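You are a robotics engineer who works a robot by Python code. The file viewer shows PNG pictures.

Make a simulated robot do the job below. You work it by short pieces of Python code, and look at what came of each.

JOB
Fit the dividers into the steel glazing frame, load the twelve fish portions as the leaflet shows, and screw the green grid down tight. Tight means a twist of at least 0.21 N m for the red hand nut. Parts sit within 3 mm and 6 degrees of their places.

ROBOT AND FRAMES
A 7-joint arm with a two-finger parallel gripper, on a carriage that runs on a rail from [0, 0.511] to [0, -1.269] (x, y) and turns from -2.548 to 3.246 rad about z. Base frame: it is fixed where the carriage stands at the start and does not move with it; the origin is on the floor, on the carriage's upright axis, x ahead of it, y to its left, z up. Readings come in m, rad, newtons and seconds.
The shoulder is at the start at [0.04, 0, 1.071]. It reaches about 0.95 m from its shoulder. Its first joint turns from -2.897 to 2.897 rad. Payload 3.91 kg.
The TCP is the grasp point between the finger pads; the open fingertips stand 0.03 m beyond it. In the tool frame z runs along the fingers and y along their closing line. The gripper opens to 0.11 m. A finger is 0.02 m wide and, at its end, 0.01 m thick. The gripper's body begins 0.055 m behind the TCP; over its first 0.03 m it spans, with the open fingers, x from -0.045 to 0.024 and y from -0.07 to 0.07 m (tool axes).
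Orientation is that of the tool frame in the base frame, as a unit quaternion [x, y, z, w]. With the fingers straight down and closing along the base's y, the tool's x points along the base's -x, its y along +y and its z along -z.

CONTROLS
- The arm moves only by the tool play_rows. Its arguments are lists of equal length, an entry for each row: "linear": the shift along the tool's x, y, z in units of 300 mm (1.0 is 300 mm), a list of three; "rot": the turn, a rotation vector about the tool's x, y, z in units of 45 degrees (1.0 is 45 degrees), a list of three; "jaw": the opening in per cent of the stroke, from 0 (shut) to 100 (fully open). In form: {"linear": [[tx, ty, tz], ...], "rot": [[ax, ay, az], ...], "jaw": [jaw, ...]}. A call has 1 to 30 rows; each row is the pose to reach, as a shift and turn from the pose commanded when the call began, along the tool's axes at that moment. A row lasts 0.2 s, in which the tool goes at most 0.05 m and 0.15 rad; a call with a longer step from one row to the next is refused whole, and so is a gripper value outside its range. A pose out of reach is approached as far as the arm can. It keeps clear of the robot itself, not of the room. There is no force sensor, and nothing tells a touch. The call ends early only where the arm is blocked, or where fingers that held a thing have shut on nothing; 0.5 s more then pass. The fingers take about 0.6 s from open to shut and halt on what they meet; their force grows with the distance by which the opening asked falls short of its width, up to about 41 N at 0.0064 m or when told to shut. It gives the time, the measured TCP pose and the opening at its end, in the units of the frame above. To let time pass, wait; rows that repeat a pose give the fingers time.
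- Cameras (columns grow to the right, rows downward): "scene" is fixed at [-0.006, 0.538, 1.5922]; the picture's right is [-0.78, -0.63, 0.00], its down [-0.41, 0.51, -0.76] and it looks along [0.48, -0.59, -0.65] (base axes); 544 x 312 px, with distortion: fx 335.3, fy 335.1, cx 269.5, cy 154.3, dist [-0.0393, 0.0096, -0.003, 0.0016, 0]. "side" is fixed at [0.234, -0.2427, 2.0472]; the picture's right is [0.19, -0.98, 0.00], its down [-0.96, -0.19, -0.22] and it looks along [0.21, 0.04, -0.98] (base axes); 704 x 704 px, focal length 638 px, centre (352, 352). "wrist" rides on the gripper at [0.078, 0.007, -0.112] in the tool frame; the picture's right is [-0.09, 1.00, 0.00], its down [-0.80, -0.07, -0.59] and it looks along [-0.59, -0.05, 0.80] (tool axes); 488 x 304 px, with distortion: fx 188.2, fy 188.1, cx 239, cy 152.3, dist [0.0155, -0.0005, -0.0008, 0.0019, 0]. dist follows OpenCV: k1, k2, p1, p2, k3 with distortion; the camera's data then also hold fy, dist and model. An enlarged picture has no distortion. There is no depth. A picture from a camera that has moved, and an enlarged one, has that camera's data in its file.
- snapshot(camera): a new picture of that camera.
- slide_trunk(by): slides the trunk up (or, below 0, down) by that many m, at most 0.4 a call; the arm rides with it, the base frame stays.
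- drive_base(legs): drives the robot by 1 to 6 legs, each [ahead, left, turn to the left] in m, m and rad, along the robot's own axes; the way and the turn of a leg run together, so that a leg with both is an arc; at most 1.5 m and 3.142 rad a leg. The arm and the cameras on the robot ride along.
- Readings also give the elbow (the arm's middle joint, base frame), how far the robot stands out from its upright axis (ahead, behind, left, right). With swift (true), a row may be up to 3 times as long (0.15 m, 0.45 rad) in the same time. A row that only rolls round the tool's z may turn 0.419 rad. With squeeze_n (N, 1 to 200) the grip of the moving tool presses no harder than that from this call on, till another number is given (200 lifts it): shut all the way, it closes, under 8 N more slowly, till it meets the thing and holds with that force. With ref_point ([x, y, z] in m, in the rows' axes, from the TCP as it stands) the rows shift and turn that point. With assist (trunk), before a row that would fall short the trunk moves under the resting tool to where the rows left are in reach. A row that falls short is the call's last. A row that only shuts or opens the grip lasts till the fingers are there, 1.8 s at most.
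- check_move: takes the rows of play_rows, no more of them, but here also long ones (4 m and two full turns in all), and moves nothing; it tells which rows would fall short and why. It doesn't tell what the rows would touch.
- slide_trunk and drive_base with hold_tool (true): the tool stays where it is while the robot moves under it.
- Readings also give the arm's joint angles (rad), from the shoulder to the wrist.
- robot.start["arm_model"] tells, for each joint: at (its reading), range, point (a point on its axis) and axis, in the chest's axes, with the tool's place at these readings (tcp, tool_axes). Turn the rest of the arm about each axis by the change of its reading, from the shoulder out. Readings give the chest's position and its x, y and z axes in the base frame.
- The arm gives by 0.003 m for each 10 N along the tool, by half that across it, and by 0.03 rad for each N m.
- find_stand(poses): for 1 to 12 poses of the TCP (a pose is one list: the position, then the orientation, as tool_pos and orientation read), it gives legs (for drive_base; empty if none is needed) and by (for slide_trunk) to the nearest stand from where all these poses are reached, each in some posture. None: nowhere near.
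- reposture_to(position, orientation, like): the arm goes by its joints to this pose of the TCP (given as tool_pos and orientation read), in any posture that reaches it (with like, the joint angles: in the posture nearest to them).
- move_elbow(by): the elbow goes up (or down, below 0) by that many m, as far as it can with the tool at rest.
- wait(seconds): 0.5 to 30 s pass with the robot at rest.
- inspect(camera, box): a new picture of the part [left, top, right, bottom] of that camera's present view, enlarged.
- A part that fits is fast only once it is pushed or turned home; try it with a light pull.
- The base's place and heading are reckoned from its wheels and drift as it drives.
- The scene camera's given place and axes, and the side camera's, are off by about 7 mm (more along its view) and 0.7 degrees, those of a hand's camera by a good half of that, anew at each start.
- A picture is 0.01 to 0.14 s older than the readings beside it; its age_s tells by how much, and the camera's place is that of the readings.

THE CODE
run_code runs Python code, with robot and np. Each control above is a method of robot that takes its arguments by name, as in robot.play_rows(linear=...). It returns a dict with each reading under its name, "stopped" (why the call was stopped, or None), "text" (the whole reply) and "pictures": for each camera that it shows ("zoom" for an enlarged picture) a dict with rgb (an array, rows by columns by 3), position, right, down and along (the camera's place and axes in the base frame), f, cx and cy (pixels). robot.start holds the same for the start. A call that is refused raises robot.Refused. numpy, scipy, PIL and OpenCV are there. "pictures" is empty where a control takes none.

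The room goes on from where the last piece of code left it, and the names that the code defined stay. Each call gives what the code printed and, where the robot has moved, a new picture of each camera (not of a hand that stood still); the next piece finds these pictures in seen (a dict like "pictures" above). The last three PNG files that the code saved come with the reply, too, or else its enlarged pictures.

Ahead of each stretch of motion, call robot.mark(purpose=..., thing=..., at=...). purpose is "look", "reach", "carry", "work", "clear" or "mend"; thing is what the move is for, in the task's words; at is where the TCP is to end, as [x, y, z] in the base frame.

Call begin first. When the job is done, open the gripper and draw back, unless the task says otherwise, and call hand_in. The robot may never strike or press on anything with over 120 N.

Request:
begin()

```text
The code runs in /workdir/runs/start0.
time: 0.0
tool_pos: [0.2231, -0.3855, 1.1074]
orientation: [0.0, 1.0, 0.0, 0.0]
gripper_width: 0.1101
joint angles: [0.84, 0.14, -0.316, 1.911, 0.049, 1.098, -1.175]
elbow: [0.0894, -0.072, 1.4442]
trunk travel left (down, up): [-0.516, 0.074]
robot x, y, heading: [0.0016, -0.0009, -0.001]
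stands out: [0.273, 0.209, 0.721, 1.479]
chest position: [-0.0011, -0.0001, 1.0716]
chest axes: [[1.0, 0.0, 0.0], [0.0, 1.0, 0.0], [0.0, 0.0, 1.0]]
at 0 s; pictures: scene, wrist, side
```

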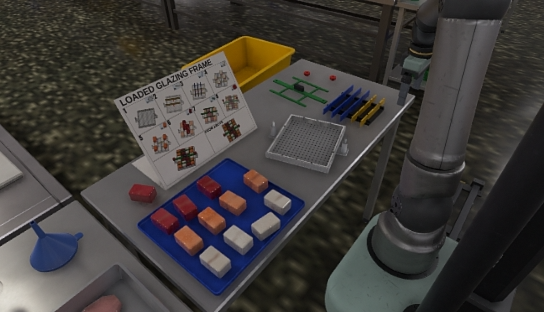

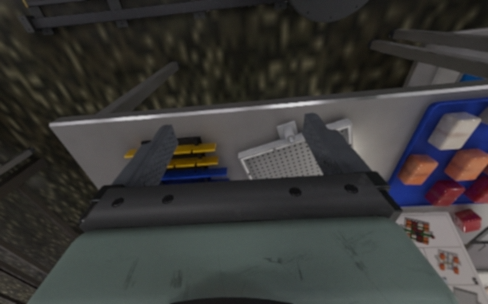

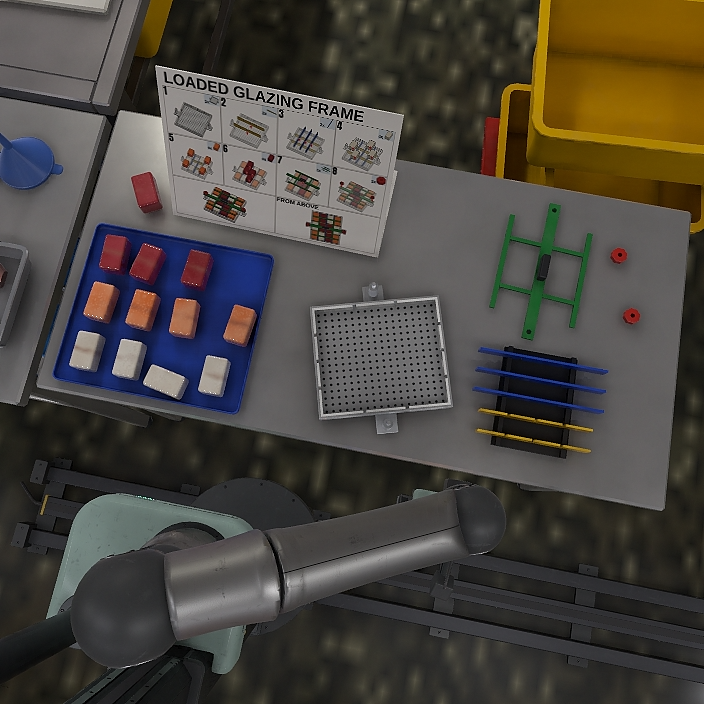

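```python
print(robot.start.keys())
print(robot.start['text'])
print(robot.start['arm_model'])
from PIL import Image
def zoom(cam, box, name=None):
    r = robot.inspect(camera=cam, box=box)
    p = r['pictures']['zoom']
    if name: Image.fromarray(p['rgb']).save(name)
    return p
p=zoom('side',[150,55,410,265],'a.png')
print({k:(v if k!='rgb' else v.shape) for k,v in p.items()})
p=zoom('scene',[105,45,265,195],'b.png')
```

```text
dict_keys(['stopped', 'text', 'time', 'tool_pos', 'orientation', 'gripper_width', 'joint angles', 'elbow', 'trunk travel left (down, up)', 'robot x, y, heading', 'stands out', 'chest position', 'chest axes', 'pictures', 'arm_model'])
time: 0.0
tool_pos: [0.2231, -0.3855, 1.1074]
orientation: [0.0, 1.0, 0.0, 0.0]
gripper_width: 0.1101
joint angles: [0.84, 0.14, -0.316, 1.911, 0.049, 1.098, -1.175]
elbow: [0.0894, -0.072, 1.4442]
trunk travel left (down, up): [-0.516, 0.074]
robot x, y, heading: [0.0016, -0.0009, -0.001]
stands out: [0.273, 0.209, 0.721, 1.479]
chest position: [-0.0011, -0.0001, 1.0716]
chest axes: [[1.0, 0.0, 0.0], [0.0, 1.0, 0.0], [0.0, 0.0, 1.0]]
{'at': [0.83933, 0.14015, -0.31643, 1.91148, 0.04887, 1.09729, -1.1753], 'range': [[-2.86234, 2.86234], [-1.46608, 2.05949], [-2.56563, 2.56563], [0.03491, 2.56563], [-2.86234, 2.86234], [-2.00713, 2.00713], [-3.00197, 3.00197]], 'point': [[0.04, 0.0, -0.16], [0.04, 0.0, 0.0], [0.0506, -0.0119, 0.1129], [0.0905, -0.0738, 0.3713], [0.1383, -0.1836, 0.3523], [0.2223, -0.3847, 0.2407], [0.2223, -0.3847, 0.1707]], 'axis': [[0.0, 0.0, -1.0], [0.7442, 0.6679, 0.0], [0.0933, -0.104, 0.9902], [0.9131, 0.4055, -0.0435], [0.343, -0.8213, -0.456], [0.9228, 0.3853, 0.0001], [0.0001, 0.0, -1.0]], 'slides': [False, False, False, False, False, False, False], 'tcp': [0.2223, -0.3847, 0.0357], 'tool_axes':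 [[-1.0, 0.0, -0.0001], [0.0, 1.0, 0.0], [0.0001, 0.0, -1.0]]}
{'position': array([ 0.234 , -0.2427,  2.0472]), 'right': array([ 0.1926, -0.9813,  0.    ]), 'down': array([-0.9583, -0.1881, -0.2152]), 'along': array([ 0.2111,  0.0414, -0.9766]), 'f': 1727.9, 'cx': 547.0, 'cy': 871.9, 'age_s': 0.091, 'rgb': (704, 704, 3)}
at 0 s; pictures: a.png, b.png
```

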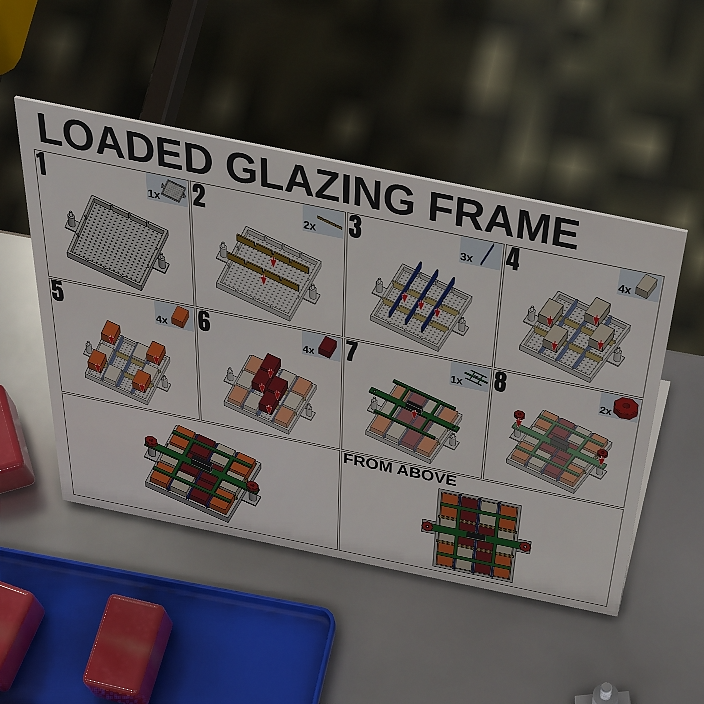

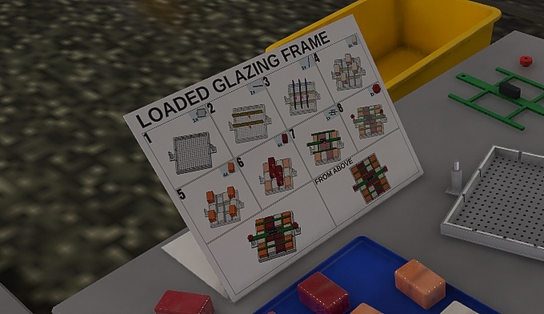

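```python
p=zoom('side',[296,198,356,258],'a.png')
p=zoom('side',[195,170,255,230],'b.png')
p=zoom('side',[215,95,335,175],'c.png')
```

```text
at 0 s; pictures: a.png, b.png, c.png
```

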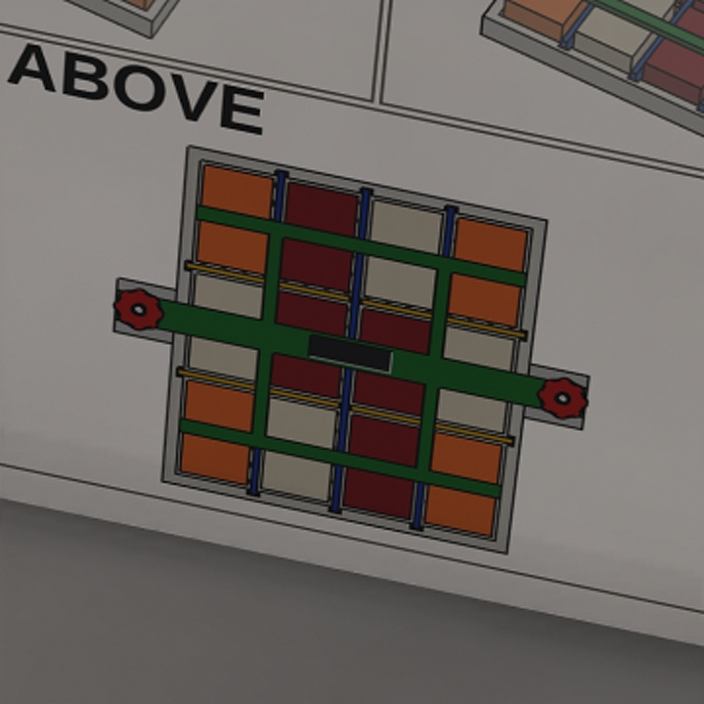

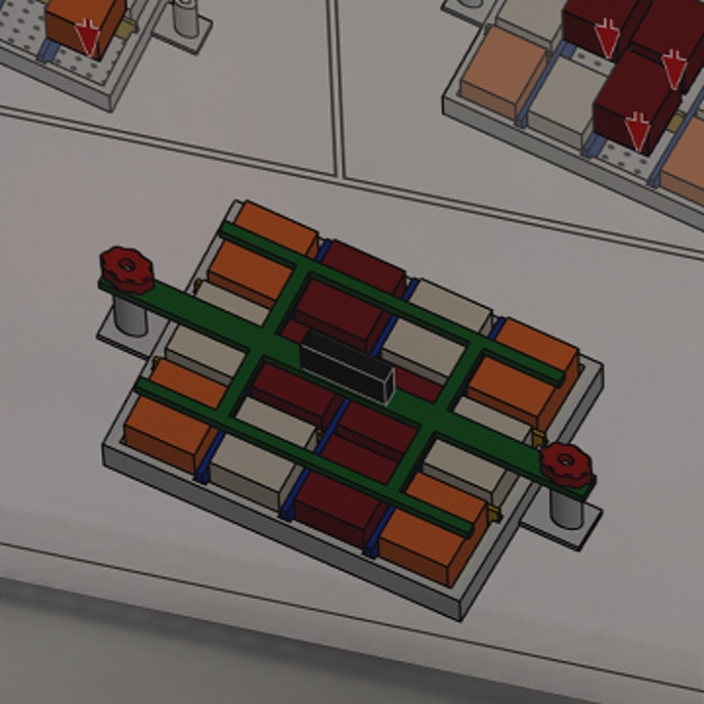

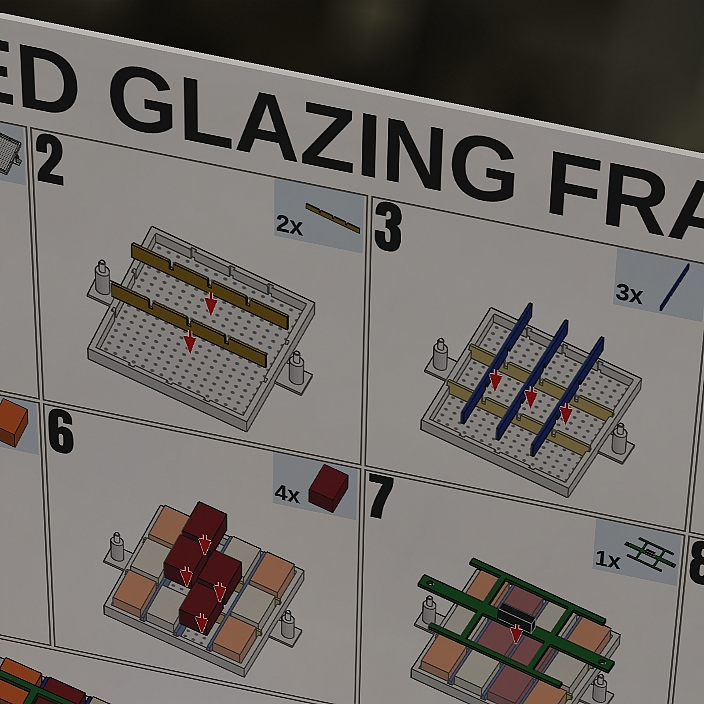

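```python
p=zoom('side',[222,98,282,158],'a.png')
p=zoom('side',[278,112,338,172],'b.png')
p=zoom('side',[335,122,400,220],'c.png')
```

```text
at 0 s; pictures: a.png, b.png, c.png
```

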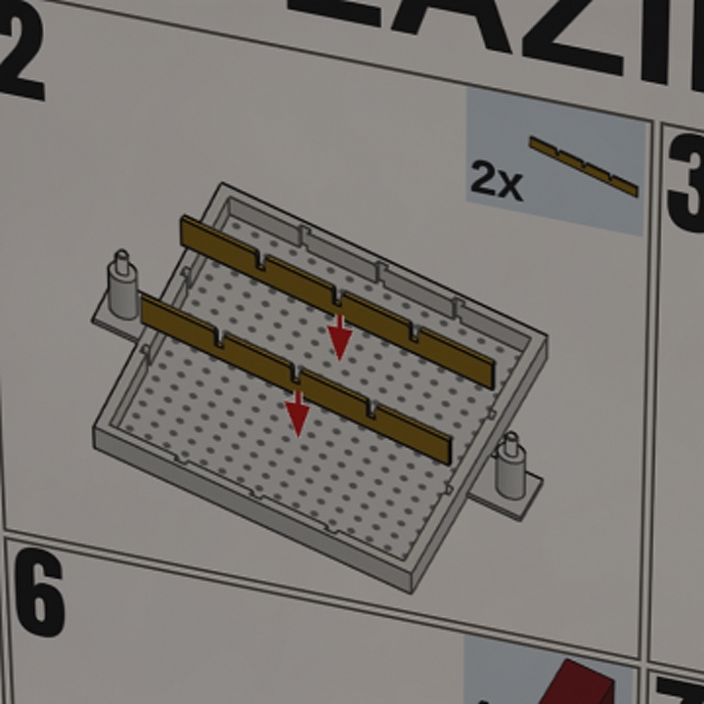

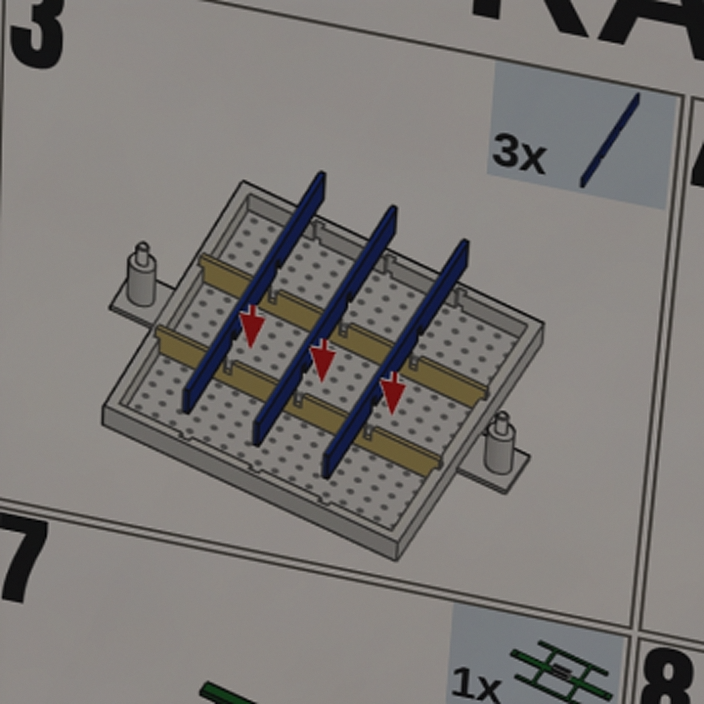

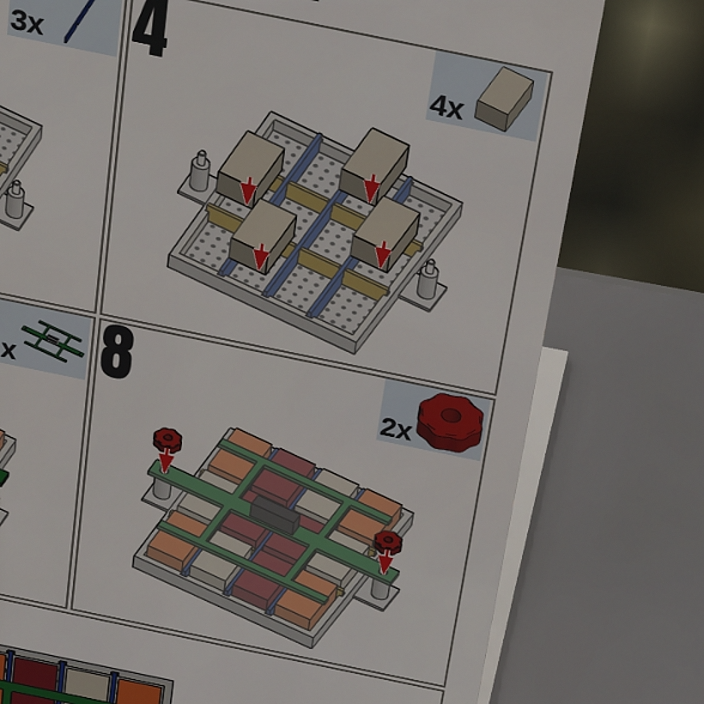

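```python
pf=zoom('side',[300,275,465,440],'a.png')
pd=zoom('side',[465,330,615,480],'b.png')
pg=zoom('side',[480,190,650,360],'c.png')
```

```text
at 0 s; pictures: a.png, b.png, c.png
```

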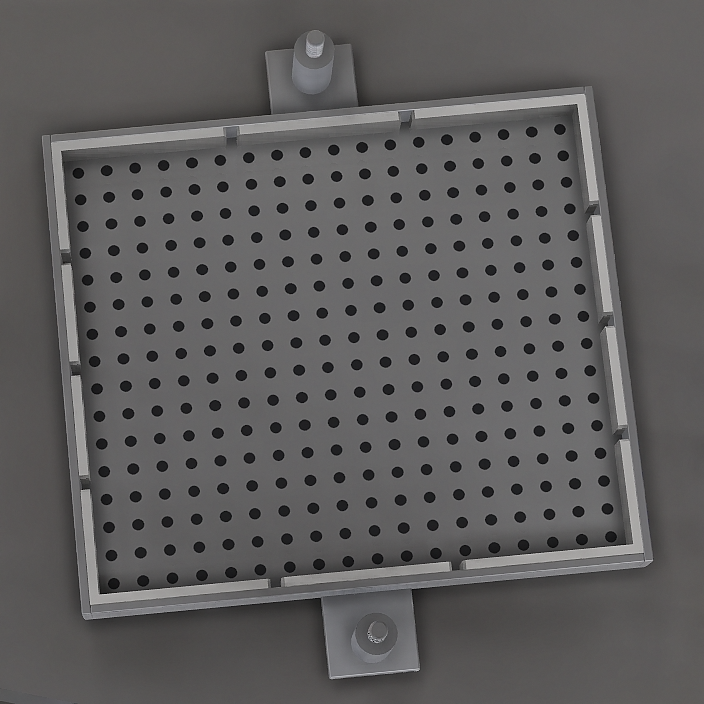

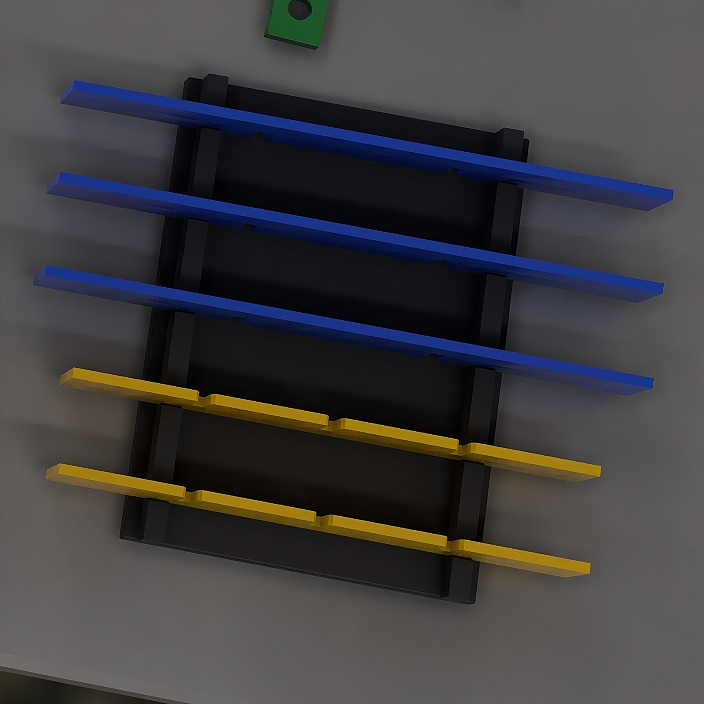

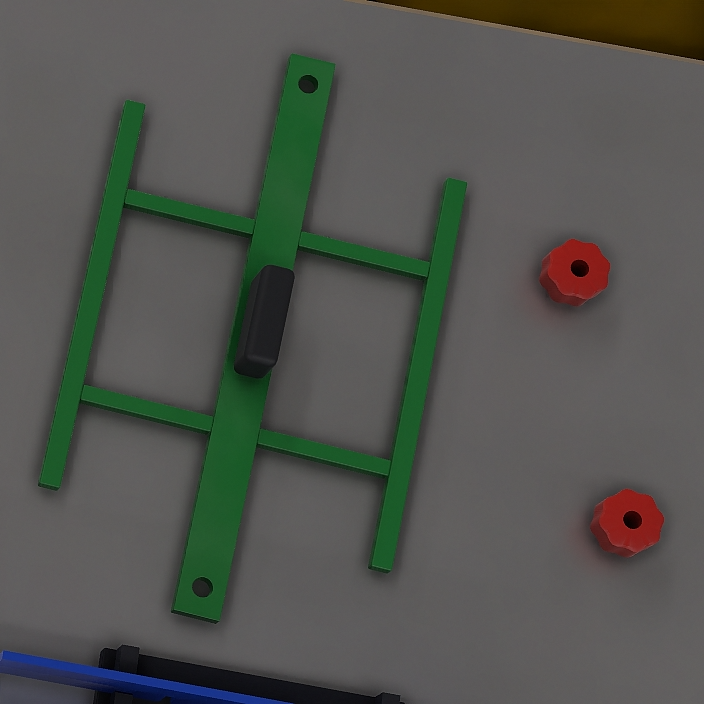

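```python
sf=zoom('scene',[258,108,358,178],'a.png')
sd=zoom('scene',[315,80,395,130],'b.png')
sg=zoom('scene',[262,62,345,112],'c.png')
```

```text
at 0 s; pictures: a.png, b.png, c.png
```

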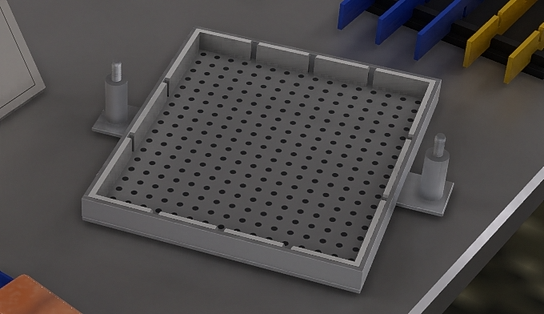

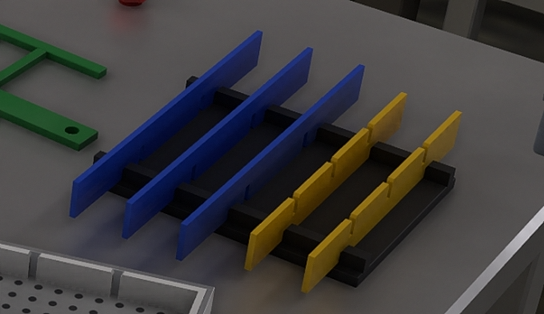

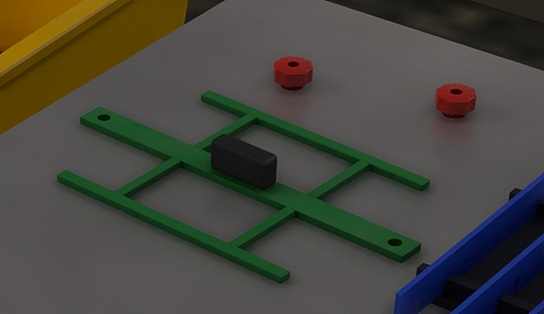

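```python
import cv2, time, pickle
from scipy.spatial.transform import Rotation as Rot
SZ={'side':(704,704),'scene':(544,312),'wrist':(488,304)}
a=zoom('scene',[385,20,455,115],'a.png')
b=zoom('side',[45,160,285,420],'b.png')
c=zoom('wrist',[100,90,380,200],'c.png')
for p in (a,b,c): print({k:(v if k!='rgb' else v.shape) for k,v in p.items()})
for k,p in robot.start['pictures'].items(): print(k,{k:(v if k!='rgb' else v.shape) for k,v in p.items()})
t=time.time(); zoom('side',[0,0,117,117]); print(time.time()-t)
```

```text
{'position': array([-0.006 ,  0.538 ,  1.5922]), 'right': array([-0.7774, -0.629 ,  0.    ]), 'down': array([-0.4093,  0.5059, -0.7593]), 'along': array([ 0.4776, -0.5903, -0.6507]), 'f': 1092.6, 'cx': -222.3, 'cy': 441.7, 'age_s': 0.093, 'rgb': (314, 544, 3)}
{'position': array([ 0.234 , -0.2427,  2.0472]), 'right': array([ 0.1926, -0.9813,  0.    ]), 'down': array([-0.9583, -0.1881, -0.2152]), 'along': array([ 0.2111,  0.0414, -0.9766]), 'f': 1727.9, 'cx': 858.3, 'cy': 519.9, 'age_s': 0.091, 'rgb': (704, 704, 3)}
{'position': array([ 0.1438, -0.3774,  1.2187]), 'right': array([8.850e-02, 9.961e-01, 6.000e-04]), 'down': array([ 0.801 , -0.0714,  0.5944]), 'along': array([ 0.5921, -0.0521, -0.8042]), 'f': 330.7, 'cx': 243.2, 'cy': 166.8, 'age_s': 0.037, 'rgb': (308, 488, 3)}
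scene {'position': array([-0.006 ,  0.538 ,  1.5922]), 'right': array([-0.7774, -0.629 ,  0.    ]), 'down': array([-0.4093,  0.5059, -0.7593]), 'along': array([ 0.4776, -0.5903, -0.6507]), 'f': 335.3, 'cx': 269.5, 'cy': 154.3, 'fy': 335.1, 'dist': array([-0.0393,  0.0096, -0.003 ,  0.0016,  0.    ]), 'model': 'radial', 'age_s': 0.093, 'rgb': (312, 544, 3)}
wrist {'position': array([ 0.1438, -0.3774,  1.2187]), 'right': array([8.850e-02, 9.961e-01, 6.000e-04]), 'down': array([ 0.801 , -0.0714,  0.5944]), 'along': array([ 0.5921, -0.0521, -0.8042]), 'f': 188.2, 'cx': 239.0, 'cy': 152.3, 'fy': 188.1, 'dist': array([ 0.0155, -0.0005, -0.0008,  0.0019,  0.    ]), 'model': 'radial', 'age_s': 0.037, 'rgb': (304, 488, 3)}
side {'position': array([ 0.234 , -0.2427,  2.0472]), 'right': array([ 0.1926, -0.9813,  0.    ]), 'down': array([-0.9583, -0.1881, -0.2152]), 'along': array([ 0.2111,  0.0414, -0.9766]), 'f': 638.1, 'cx': 352.0, 'cy': 352.0, 'age_s': 0.091, 'rgb': (704, 704, 3)}
0.824580192565918
at 0 s; pictures: a.png, b.png, c.png
```

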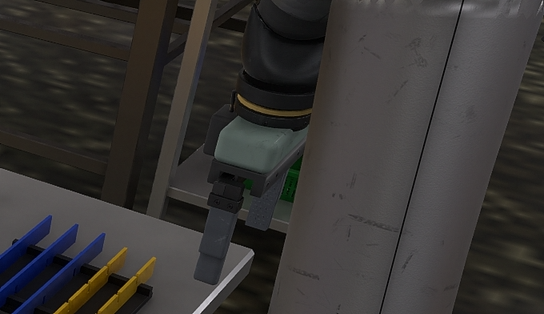

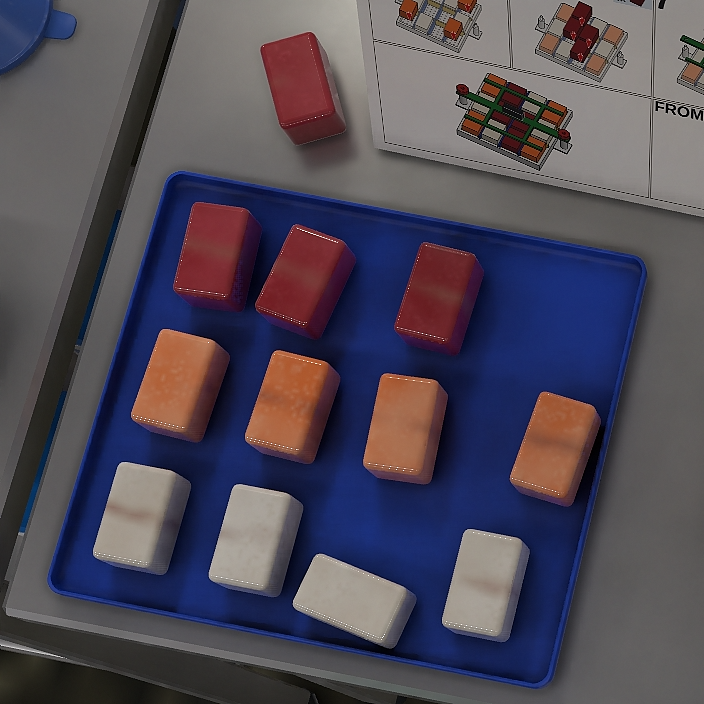

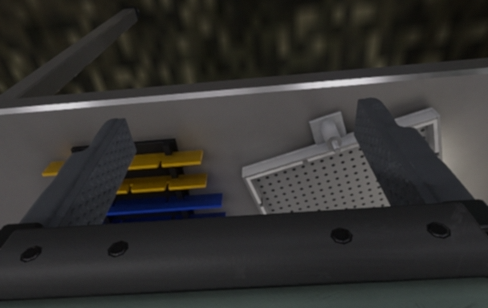

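```python
def camR(p):
    R=np.array([p['right'],p['down'],p['along']]).T
    u,s,vt=np.linalg.svd(R); return u@vt
def mosaic(cam, box, S=6):
    W,H=SZ[cam]
    tw,th=int(W/S),int(H/S)
    base=robot.start['pictures'][cam]
    f=base['f']*S; cx=(base['cx']-box[0])*S; cy=(base['cy']-box[1])*S
    OW,OH=int((box[2]-box[0])*S),int((box[3]-box[1])*S)
    acc=np.zeros((OH,OW,3),np.float32); wt=np.zeros((OH,OW),np.float32)
    nx=max(1,int(np.ceil((box[2]-box[0]-tw)/(tw*0.88)))+1); ny=max(1,int(np.ceil((box[3]-box[1]-th)/(th*0.88)))+1)
    xs=np.linspace(box[0],max(box[0],box[2]-tw),nx); ys=np.linspace(box[1],max(box[1],box[3]-th),ny)
    for x in xs:
        for y in ys:
            x0=int(min(max(round(x),0),W-tw)); y0=int(min(max(round(y),0),H-th))
            p=zoom(cam,[x0,y0,x0+tw,y0+th])
            s=f/p['f']
            M=np.array([[s,0,(0.5-p['cx'])*s+cx-0.5],[0,s,(0.5-p['cy'])*s+cy-0.5]])
            h,w=p['rgb'].shape[:2]
            m=np.minimum(np.minimum(np.arange(w)+1,w-np.arange(w))[None,:],np.minimum(np.arange(h)+1,h-np.arange(h))[:,None]).astype(np.float32)
            m=np.clip(m-2,0.001,20)
            im=cv2.warpAffine(p['rgb'].astype(np.float32),M,(OW,OH),flags=cv2.INTER_CUBIC,borderMode=cv2.BORDER_REPLICATE)
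            mm=cv2.warpAffine(m,M,(OW,OH))
            acc+=im*mm[...,None]; wt+=mm
    out=dict(p); out.update(rgb=np.clip(acc/np.maximum(wt,1e-6)[...,None],0,255).astype(np.uint8),f=f,cx=cx,cy=cy,cam=cam)
    return out
def show(p,name,box=None,scale=1,gain=1.0,pts=None,lines=None,grid=0,gamma=1.0):
    im=p['rgb'] if isinstance(p,dict) else p
    if box is None: box=[0,0,im.shape[1],im.shape[0]]
    box=[int(round(b)) for b in box]
    pad=np.zeros((box[3]-box[1],box[2]-box[0],3),np.uint8)
    x0,y0,x1,y1=max(box[0],0),max(box[1],0),min(box[2],im.shape[1]),min(box[3],im.shape[0])
    if x1>x0 and y1>y0: pad[y0-box[1]:y1-box[1],x0-box[0]:x1-box[0]]=im[y0:y1,x0:x1]
    im=pad
    im=np.clip(255*np.clip(im.astype(np.float32)*gain/255,0,1)**gamma,0,255).astype(np.uint8)
    im=np.ascontiguousarray(cv2.resize(im,None,fx=scale,fy=scale,interpolation=cv2.INTER_CUBIC if scale>=1 else cv2.INTER_AREA))
    T=lambda q:(int(round(((q[0]-box[0])*scale-0.5)*16)),int(round(((q[1]-box[1])*scale-0.5)*16)))
    if grid:
        for x in range((box[0]//grid+1)*grid,box[2],grid):
            X=int((x-box[0])*scale); cv2.line(im,(X,0),(X,8),(0,255,255),1); cv2.putText(im,str(x),(X-12,20),0,0.35,(0,255,255),1)
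            for y in range((box[1]//grid+1)*grid,box[3],grid):
                Y=int((y-box[1])*scale); im[Y,X]=(0,255,255)
        for y in range((box[1]//grid+1)*grid,box[3],grid):
            Y=int((y-box[1])*scale); cv2.line(im,(0,Y),(8,Y),(0,255,255),1); cv2.putText(im,str(y),(10,Y+4),0,0.35,(0,255,255),1)
    if lines is not None:
        for L in lines:
            if np.abs(np.array([L[0],L[1]])).max()<1e5: cv2.line(im,T(L[0]),T(L[1]),L[2] if len(L)>2 else (0,255,0),1,cv2.LINE_AA,4)
    if pts is not None:
        for q in pts: cv2.circle(im,T(q),24,(255,0,255),-1,cv2.LINE_AA,4)
    if name: Image.fromarray(im).save(name)
    return im
t=time.time()
S0=mosaic('side',[30,150,700,520]); print(time.time()-t)
C0=mosaic('scene',[110,40,440,300]); print(time.time()-t)
W0=mosaic('wrist',[40,85,488,215]); print(time.time()-t)
show(S0,'a.png',scale=0.3); show(C0,'b.png',scale=0.6); show(W0,'c.png',scale=0.6)
```

```text
35.85621905326843
53.98581123352051
65.79015469551086
at 0 s; pictures: a.png, b.png, c.png
```

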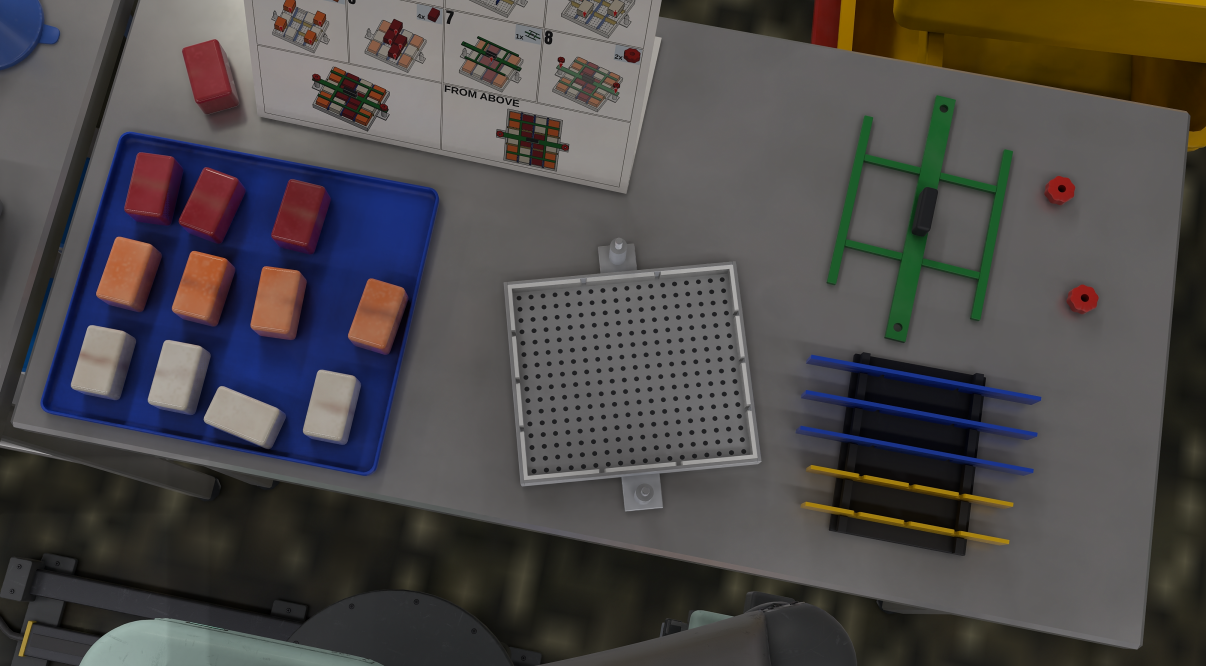

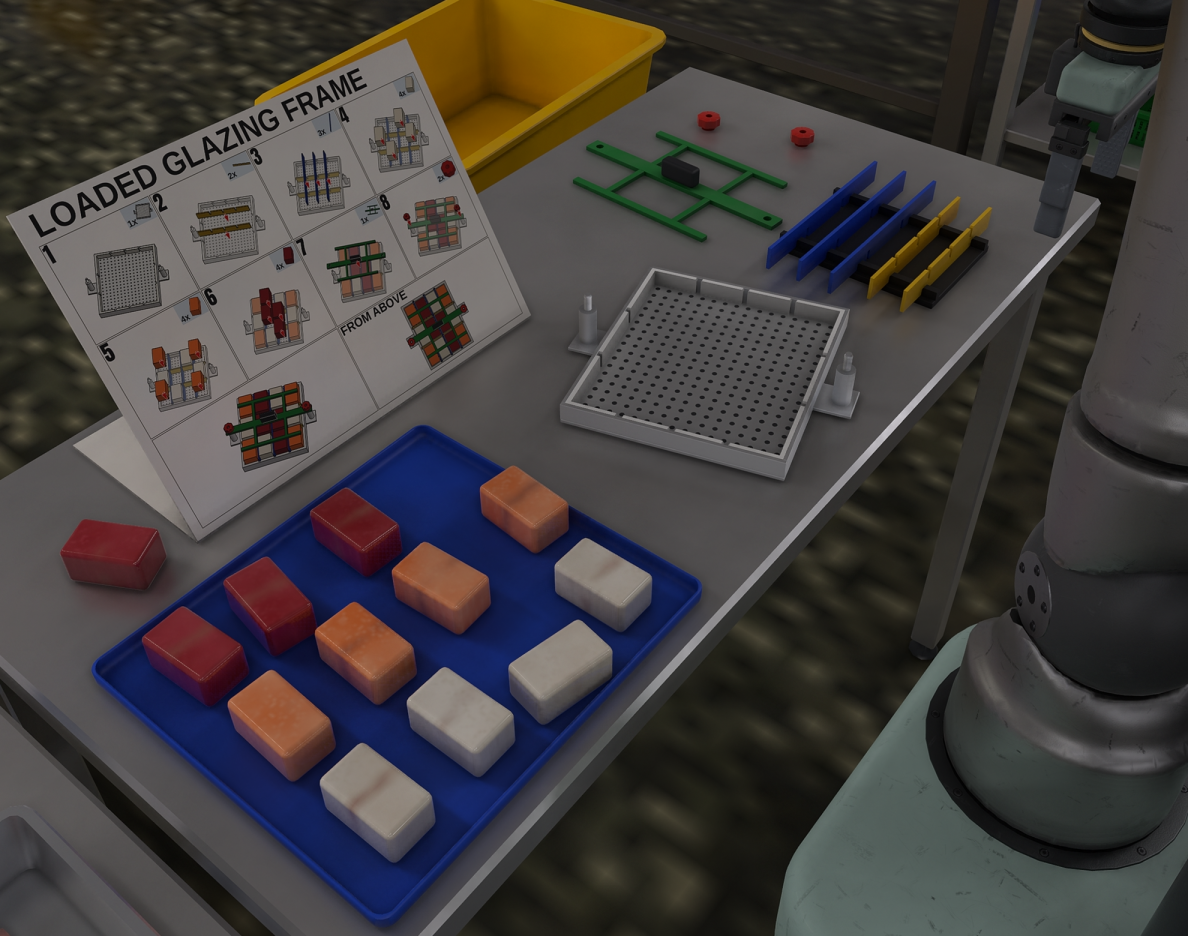

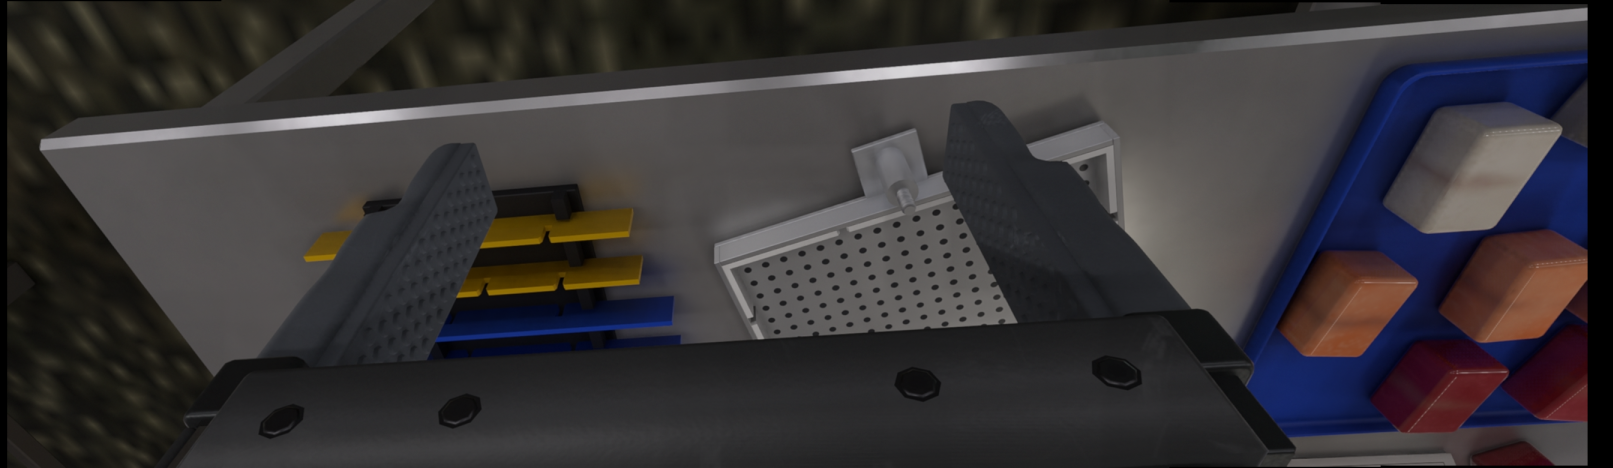

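```python
from scipy import ndimage as ndi
from scipy.optimize import least_squares
def blobs(p,box,amin=15,amax=3000,k=41,th=0.6):
    im=p['rgb'][box[1]:box[3],box[0]:box[2]].astype(np.float32).mean(2)
    g=cv2.GaussianBlur(im,(0,0),0.8)
    bg=cv2.morphologyEx(g,cv2.MORPH_CLOSE,cv2.getStructuringElement(cv2.MORPH_ELLIPSE,(k,k)))
    r=g/np.maximum(bg,1)
    lab,n=ndi.label(r<th)
    out=[]
    for i,sl in enumerate(ndi.find_objects(lab)):
        m=lab[sl]==i+1; A=m.sum()
        if A<amin or A>amax: continue
        if sl[0].start<3 or sl[1].start<3 or sl[0].stop>im.shape[0]-3 or sl[1].stop>im.shape[1]-3: continue
        ys,xs=np.nonzero(m); C=np.cov(np.array([xs,ys]),bias=True)+np.eye(2)/12
        ev=np.linalg.eigvalsh(C)
        fill=A/(4*np.pi*np.sqrt(ev[0]*ev[1]))
        if fill<0.95 or ev[1]/ev[0]>12: continue
        s2=(slice(sl[0].start-2,sl[0].stop+2),slice(sl[1].start-2,sl[1].stop+2))
        m2=ndi.binary_dilation(lab[s2]==i+1,iterations=2)
        w=np.clip((th+0.15-r[s2])/0.3,0,1)*m2
        yy,xx=np.mgrid[s2]
        out.append([(w*xx).sum()/w.sum()+0.5+box[0],(w*yy).sum()/w.sum()+0.5+box[1],w.sum(),fill])
    return np.array(out)
bS=blobs(S0,[1650,850,2560,1650],k=21); bC=blobs(C0,[920,430,1430,810],amin=8,k=13,th=0.7); bW=blobs(W0,[1180,200,1900,600],k=25,th=0.65)
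print(len(bS),len(bC),len(bW))
show(S0,'a.png',[1650,760,2560,1720],1.2,pts=bS,grid=100)
show(C0,'b.png',[920,430,1450,810],2.2,pts=bC,grid=50,gain=1.5)
show(W0,'c.png',[1180,180,1900,600],1.8,pts=bW,grid=50,gain=1.3)
```

```text
289 261 96
at 0 s; pictures: a.png, b.png, c.png
```

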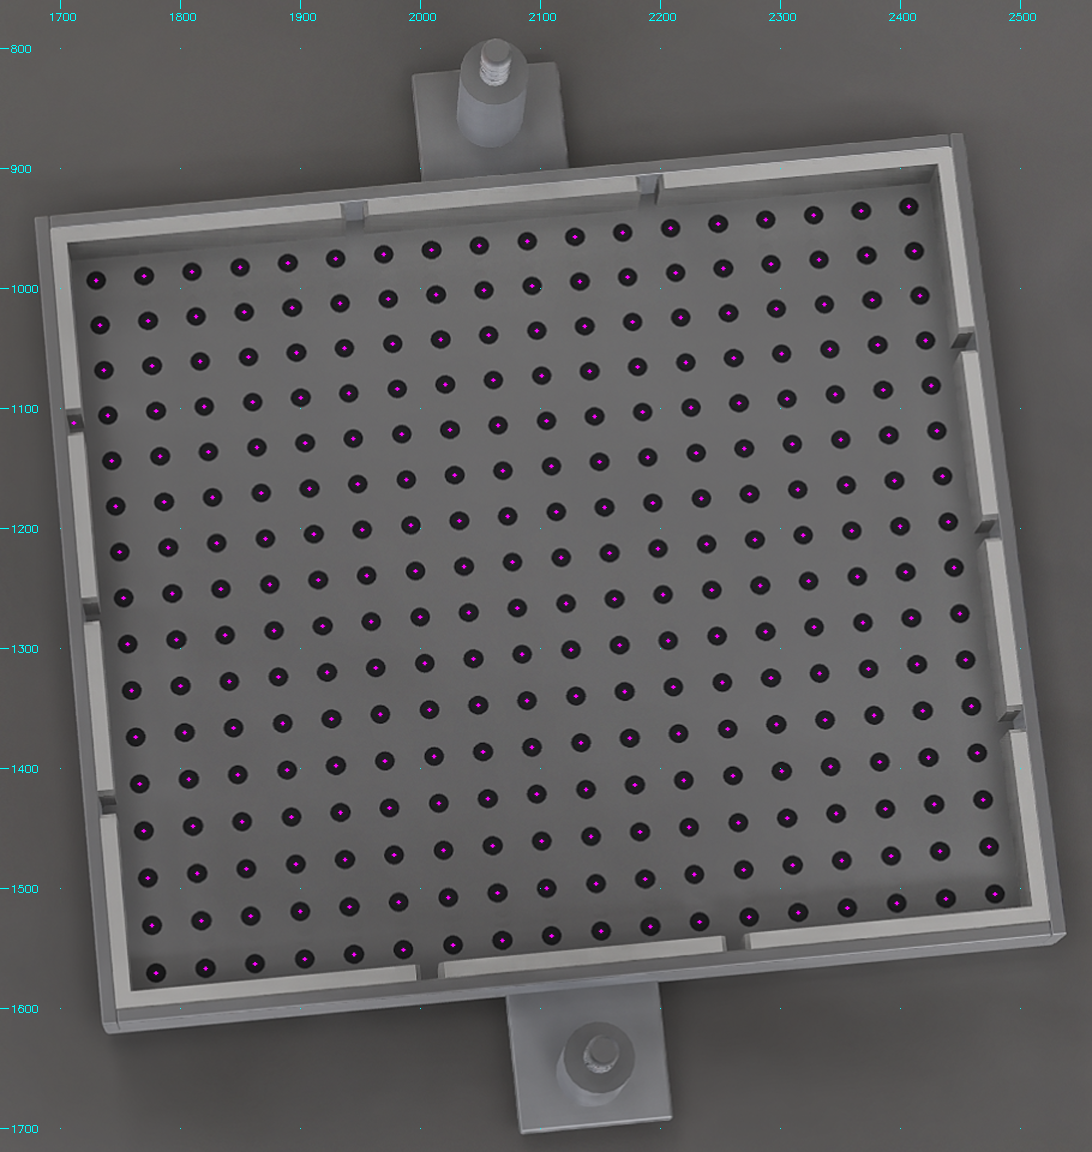

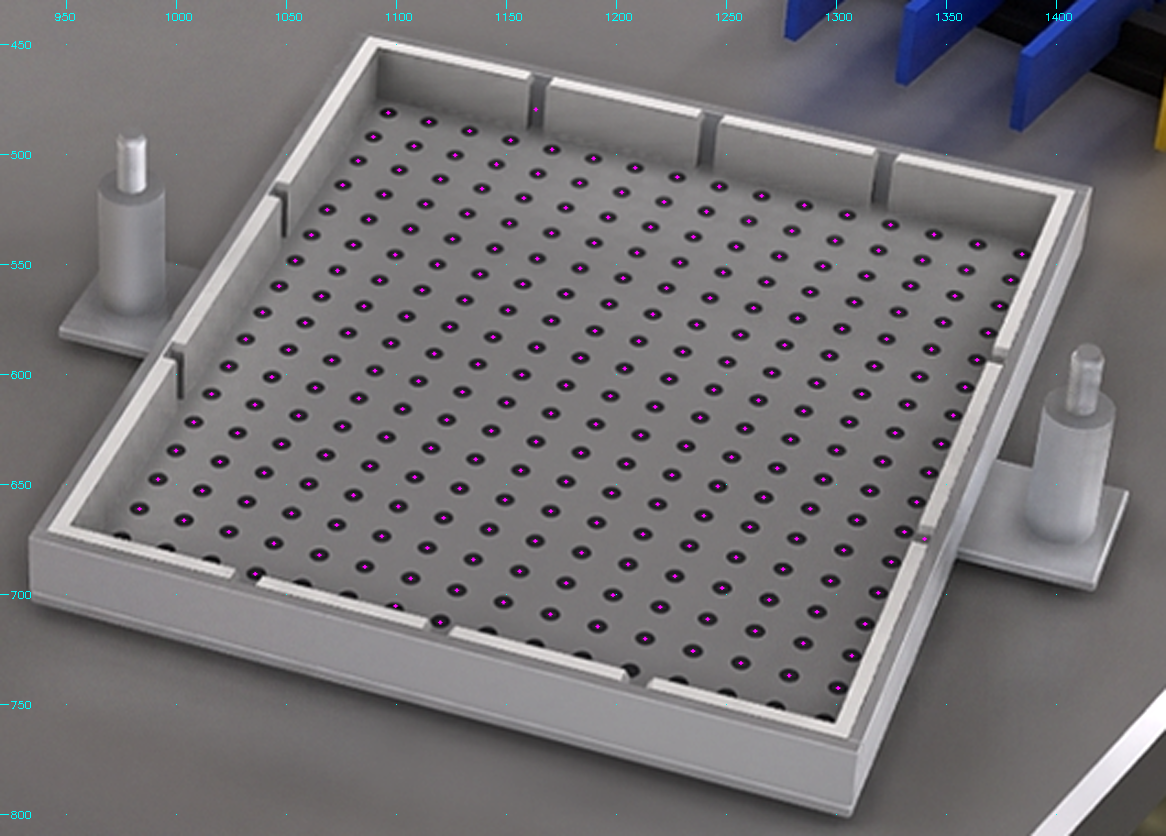

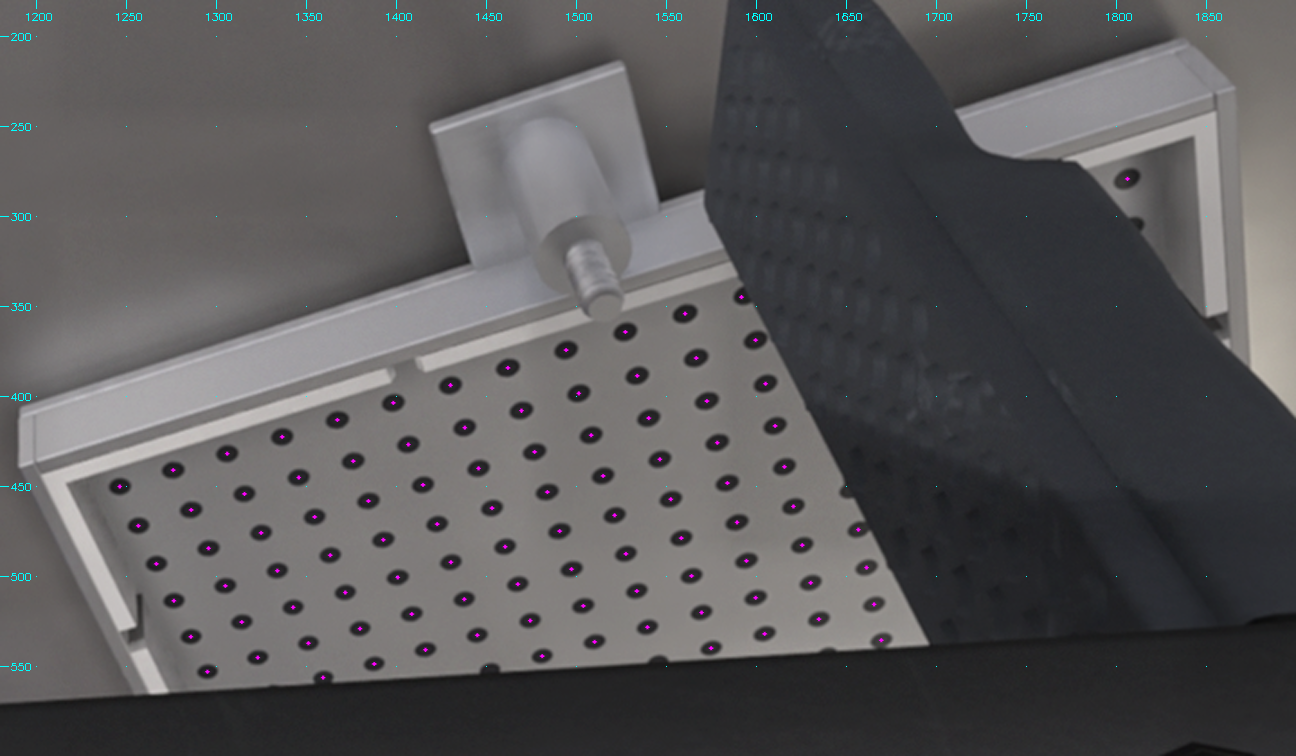

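```python
IJ=np.array([(i,j) for i in range(16) for j in range(18)],float)
def index_holes(b,seeds,tol=0.12):
    H,_=cv2.findHomography(np.array([s[1] for s in seeds],float),np.array([s[0] for s in seeds],float))
    for it in range(5):
        q=cv2.perspectiveTransform(b[None,:,:2].astype(float),H)[0]; r=np.round(q)
        ok=(np.abs(q-r).max(1)<(0.3 if it<2 else tol))&(r[:,0]>=0)&(r[:,0]<=15)&(r[:,1]>=0)&(r[:,1]<=17)
        H,_=cv2.findHomography(b[ok,:2],r[ok])
    for it in range(3):
        Hi,_=cv2.findHomography(r[ok],b[ok,:2]); e=np.linalg.norm(cv2.perspectiveTransform(r[None],Hi)[0]-b[:,:2],axis=1)
        ok&=e<max(0.3,3*np.median(e[ok]))
    print('holes',ok.sum(),'rms',np.sqrt((e[ok]**2).mean()))
    return r[ok],b[ok,:2]
hS=index_holes(bS,[((15,17),(1730,993)),((15,0),(2407,932)),((0,0),(2479,1505)),((0,17),(1780,1571))])
hC=index_holes(bC,[((15,0),(1096,481)),((0,0),(1384,545)),((15,15),(983,661)),((0,15),(1300,743))])
hW=index_holes(bW,[((1,0),(1246.5,450)),((1,17),(1806,279)),((6,0),(1295,553)),((1,10),(1560,354)),((2,11),(1599.5,369)),((5,10),(1610,416.5))][:4]+[((2,10),(1566.5,379))][:0]+[((3,1),(1295.5,484.5)),((6,1),(1323,545))])
def proj(p,P,C=None,R=None):
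    C=p['position'] if C is None else C; R=camR(p) if R is None else R
    q=(np.asarray(P,float)-C)@R
    return np.stack([p['f']*q[...,0]/q[...,2]+p['cx'],p['f']*q[...,1]/q[...,2]+p['cy']],-1)
def ray(p,uv):
    uv=np.asarray(uv,float)
    d=np.stack([(uv[...,0]-p['cx'])/p['f'],(uv[...,1]-p['cy'])/p['f'],np.ones(uv.shape[:-1])],-1)@camR(p).T
    return d/np.linalg.norm(d,axis=-1,keepdims=True)
def onz(p,uv,z):
    d=ray(p,uv); t=(z-p['position'][2])/d[...,2]
    return p['position']+d*t[...,None]
def tri(obs):
    A=np.zeros((3,3)); b=np.zeros(3)
    for p,uv in obs:
        d=ray(p,uv); M=np.eye(3)-np.outer(d,d); A+=M; b+=M@p['position']
    X=np.linalg.solve(A,b)
    return X,[float(np.linalg.norm(np.cross(X-p['position'],ray(p,uv)))) for p,uv in obs]
np.set_printoptions(precision=4,suppress=True,linewidth=160)
def get(h,ij):
    k=np.nonzero((h[0]==ij).all(1))[0]; return h[1][k[0]] if len(k) else None
for ij in [(1,0),(15,0),(1,10),(15,15),(5,5)]:
    print(ij,tri([(S0,get(hS,ij)),(C0,get(hC,ij))]))
    if get(hW,ij) is not None: print('   W',tri([(S0,get(hS,ij)),(W0,get(hW,ij))]),tri([(C0,get(hC,ij)),(W0,get(hW,ij))]))
```

```text
holes 288 rms 0.07962133551561397
holes 256 rms 0.11040416239478151
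holes 94 rms 0.07820370426994964
(1, 0) (array([ 0.4312, -0.3775,  0.867 ]), [0.011700460728457363, 0.011700460728457497])
   W (array([ 0.4473, -0.3791,  0.8418]), [0.0025729415681064708, 0.0025729415681065198]) (array([ 0.4223, -0.3808,  0.8683]), [0.003317813603473898, 0.0033178136034738162])
(15, 0) (array([ 0.5972, -0.3293,  0.8656]), [0.01245175705860812, 0.012451757058608062])
(1, 10) (array([ 0.3949, -0.2548,  0.867 ]), [0.011633159804792105, 0.011633159804792166])
   W (array([ 0.4102, -0.2517,  0.8405]), [0.0007464919135839249, 0.0007464919135840236]) (array([ 0.3882, -0.261 ,  0.8658]), [0.0038154955001594177, 0.0038154955001594455])
(15, 15) (array([ 0.5426, -0.1453,  0.8656]), [0.012531153395781765, 0.012531153395781742])
(5, 5) (array([ 0.4604, -0.3024,  0.8667]), [0.011884407786348571, 0.011884407786348847])
   W (array([ 0.4771, -0.301 ,  0.843 ]), [0.0016694417175335285, 0.0016694417175334905]) (array([ 0.4521, -0.3072,  0.8668]), [0.0034516150944742846, 0.003451615094474078])
at 0 s; pictures: none, as the robot has not moved
```

```python
def Rz(a): c,s=np.cos(a),np.sin(a); return np.array([[c,-s,0],[s,c,0],[0,0,1.]])
def rv(v): return Rot.from_rotvec(v).as_matrix()
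Rdown=np.diag([-1.,1,-1])
# nominal hand-eye, from the start
TCP0=np.array([0.2223,-0.3847,1.1070])
HE_R=Rdown.T@camR(W0); HE_t=Rdown.T@(W0['position']-TCP0); print(HE_t); print(HE_R.T)
S0n=(S0['position'].copy(),camR(S0)); C0n=(C0['position'].copy(),camR(C0))
def meta(p): return {k:v for k,v in p.items() if k!='rgb'}
WOBS=[(meta(W0),hW)]
def holesW(x,ij):
    L=np.c_[(ij[:,0]-7.5)*x[22],(ij[:,1]-8.5)*x[23],np.zeros(len(ij))]
    return L@Rz(x[21]).T+x[18:21]
def corr(C,R,d): return C+R@d[:3], R@rv(d[3:6])
def resid(x):
    r=[]
    r.append(((proj(S0,holesW(x,hS[0]),*corr(*S0n,x[0:6]))-hS[1])/0.1).ravel())
    r.append(((proj(C0,holesW(x,hC[0]),*corr(*C0n,x[6:12]))-hC[1])/0.15).ravel())
    for p,h in WOBS:
        r.append(((proj(p,holesW(x,h[0]),*corr(p['position'],camR(p),x[12:18]))-h[1])/0.12).ravel())
    sp=np.array([.005,.005,.008,.008,.008,.008])
    r+= [x[0:6]/sp,x[6:12]/sp,x[12:18]/(sp*0.55)]
    return np.concatenate(r)
x0=np.r_[np.zeros(18),0.48,-0.25,0.86,0.28,0.0125,0.0128]
sol=least_squares(resid,x0,x_scale=0.001); X=sol.x
sd_=np.sqrt(np.diag(np.linalg.inv(sol.jac.T@sol.jac)))
print(X[:18].reshape(3,6)); print(X[18:]*1000); print(sd_[18:]*1000); print(np.sqrt((sol.fun**2).mean()), sol.fun[-18:])
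```

```text
[ 0.0785  0.0073 -0.1117]
[[-0.0884  0.9961 -0.0006]
 [-0.801  -0.0715 -0.5944]
 [-0.5921 -0.0521  0.8042]]
[[ 0.0048  0.0052  0.0028 -0.0048  0.0009 -0.0019]
 [-0.0021  0.0002 -0.0054 -0.0006 -0.0104  0.007 ]
 [ 0.001   0.0009  0.0008  0.0052 -0.0044 -0.0022]]
[ 481.3487 -254.1825  855.0408  289.875    12.4548   12.8957]
[3.1981 2.4923 4.2176 3.0686 0.074  0.0766]
0.5510244786336359 [ 0.9534  1.037   0.3448 -0.6039  0.108  -0.2412 -0.4215  0.0318 -0.6793 -0.0736 -1.3058  0.8777  0.355   0.3237  0.1847  1.1913 -0.9974 -0.5023]
at 0 s; pictures: none, as the robot has not moved
```

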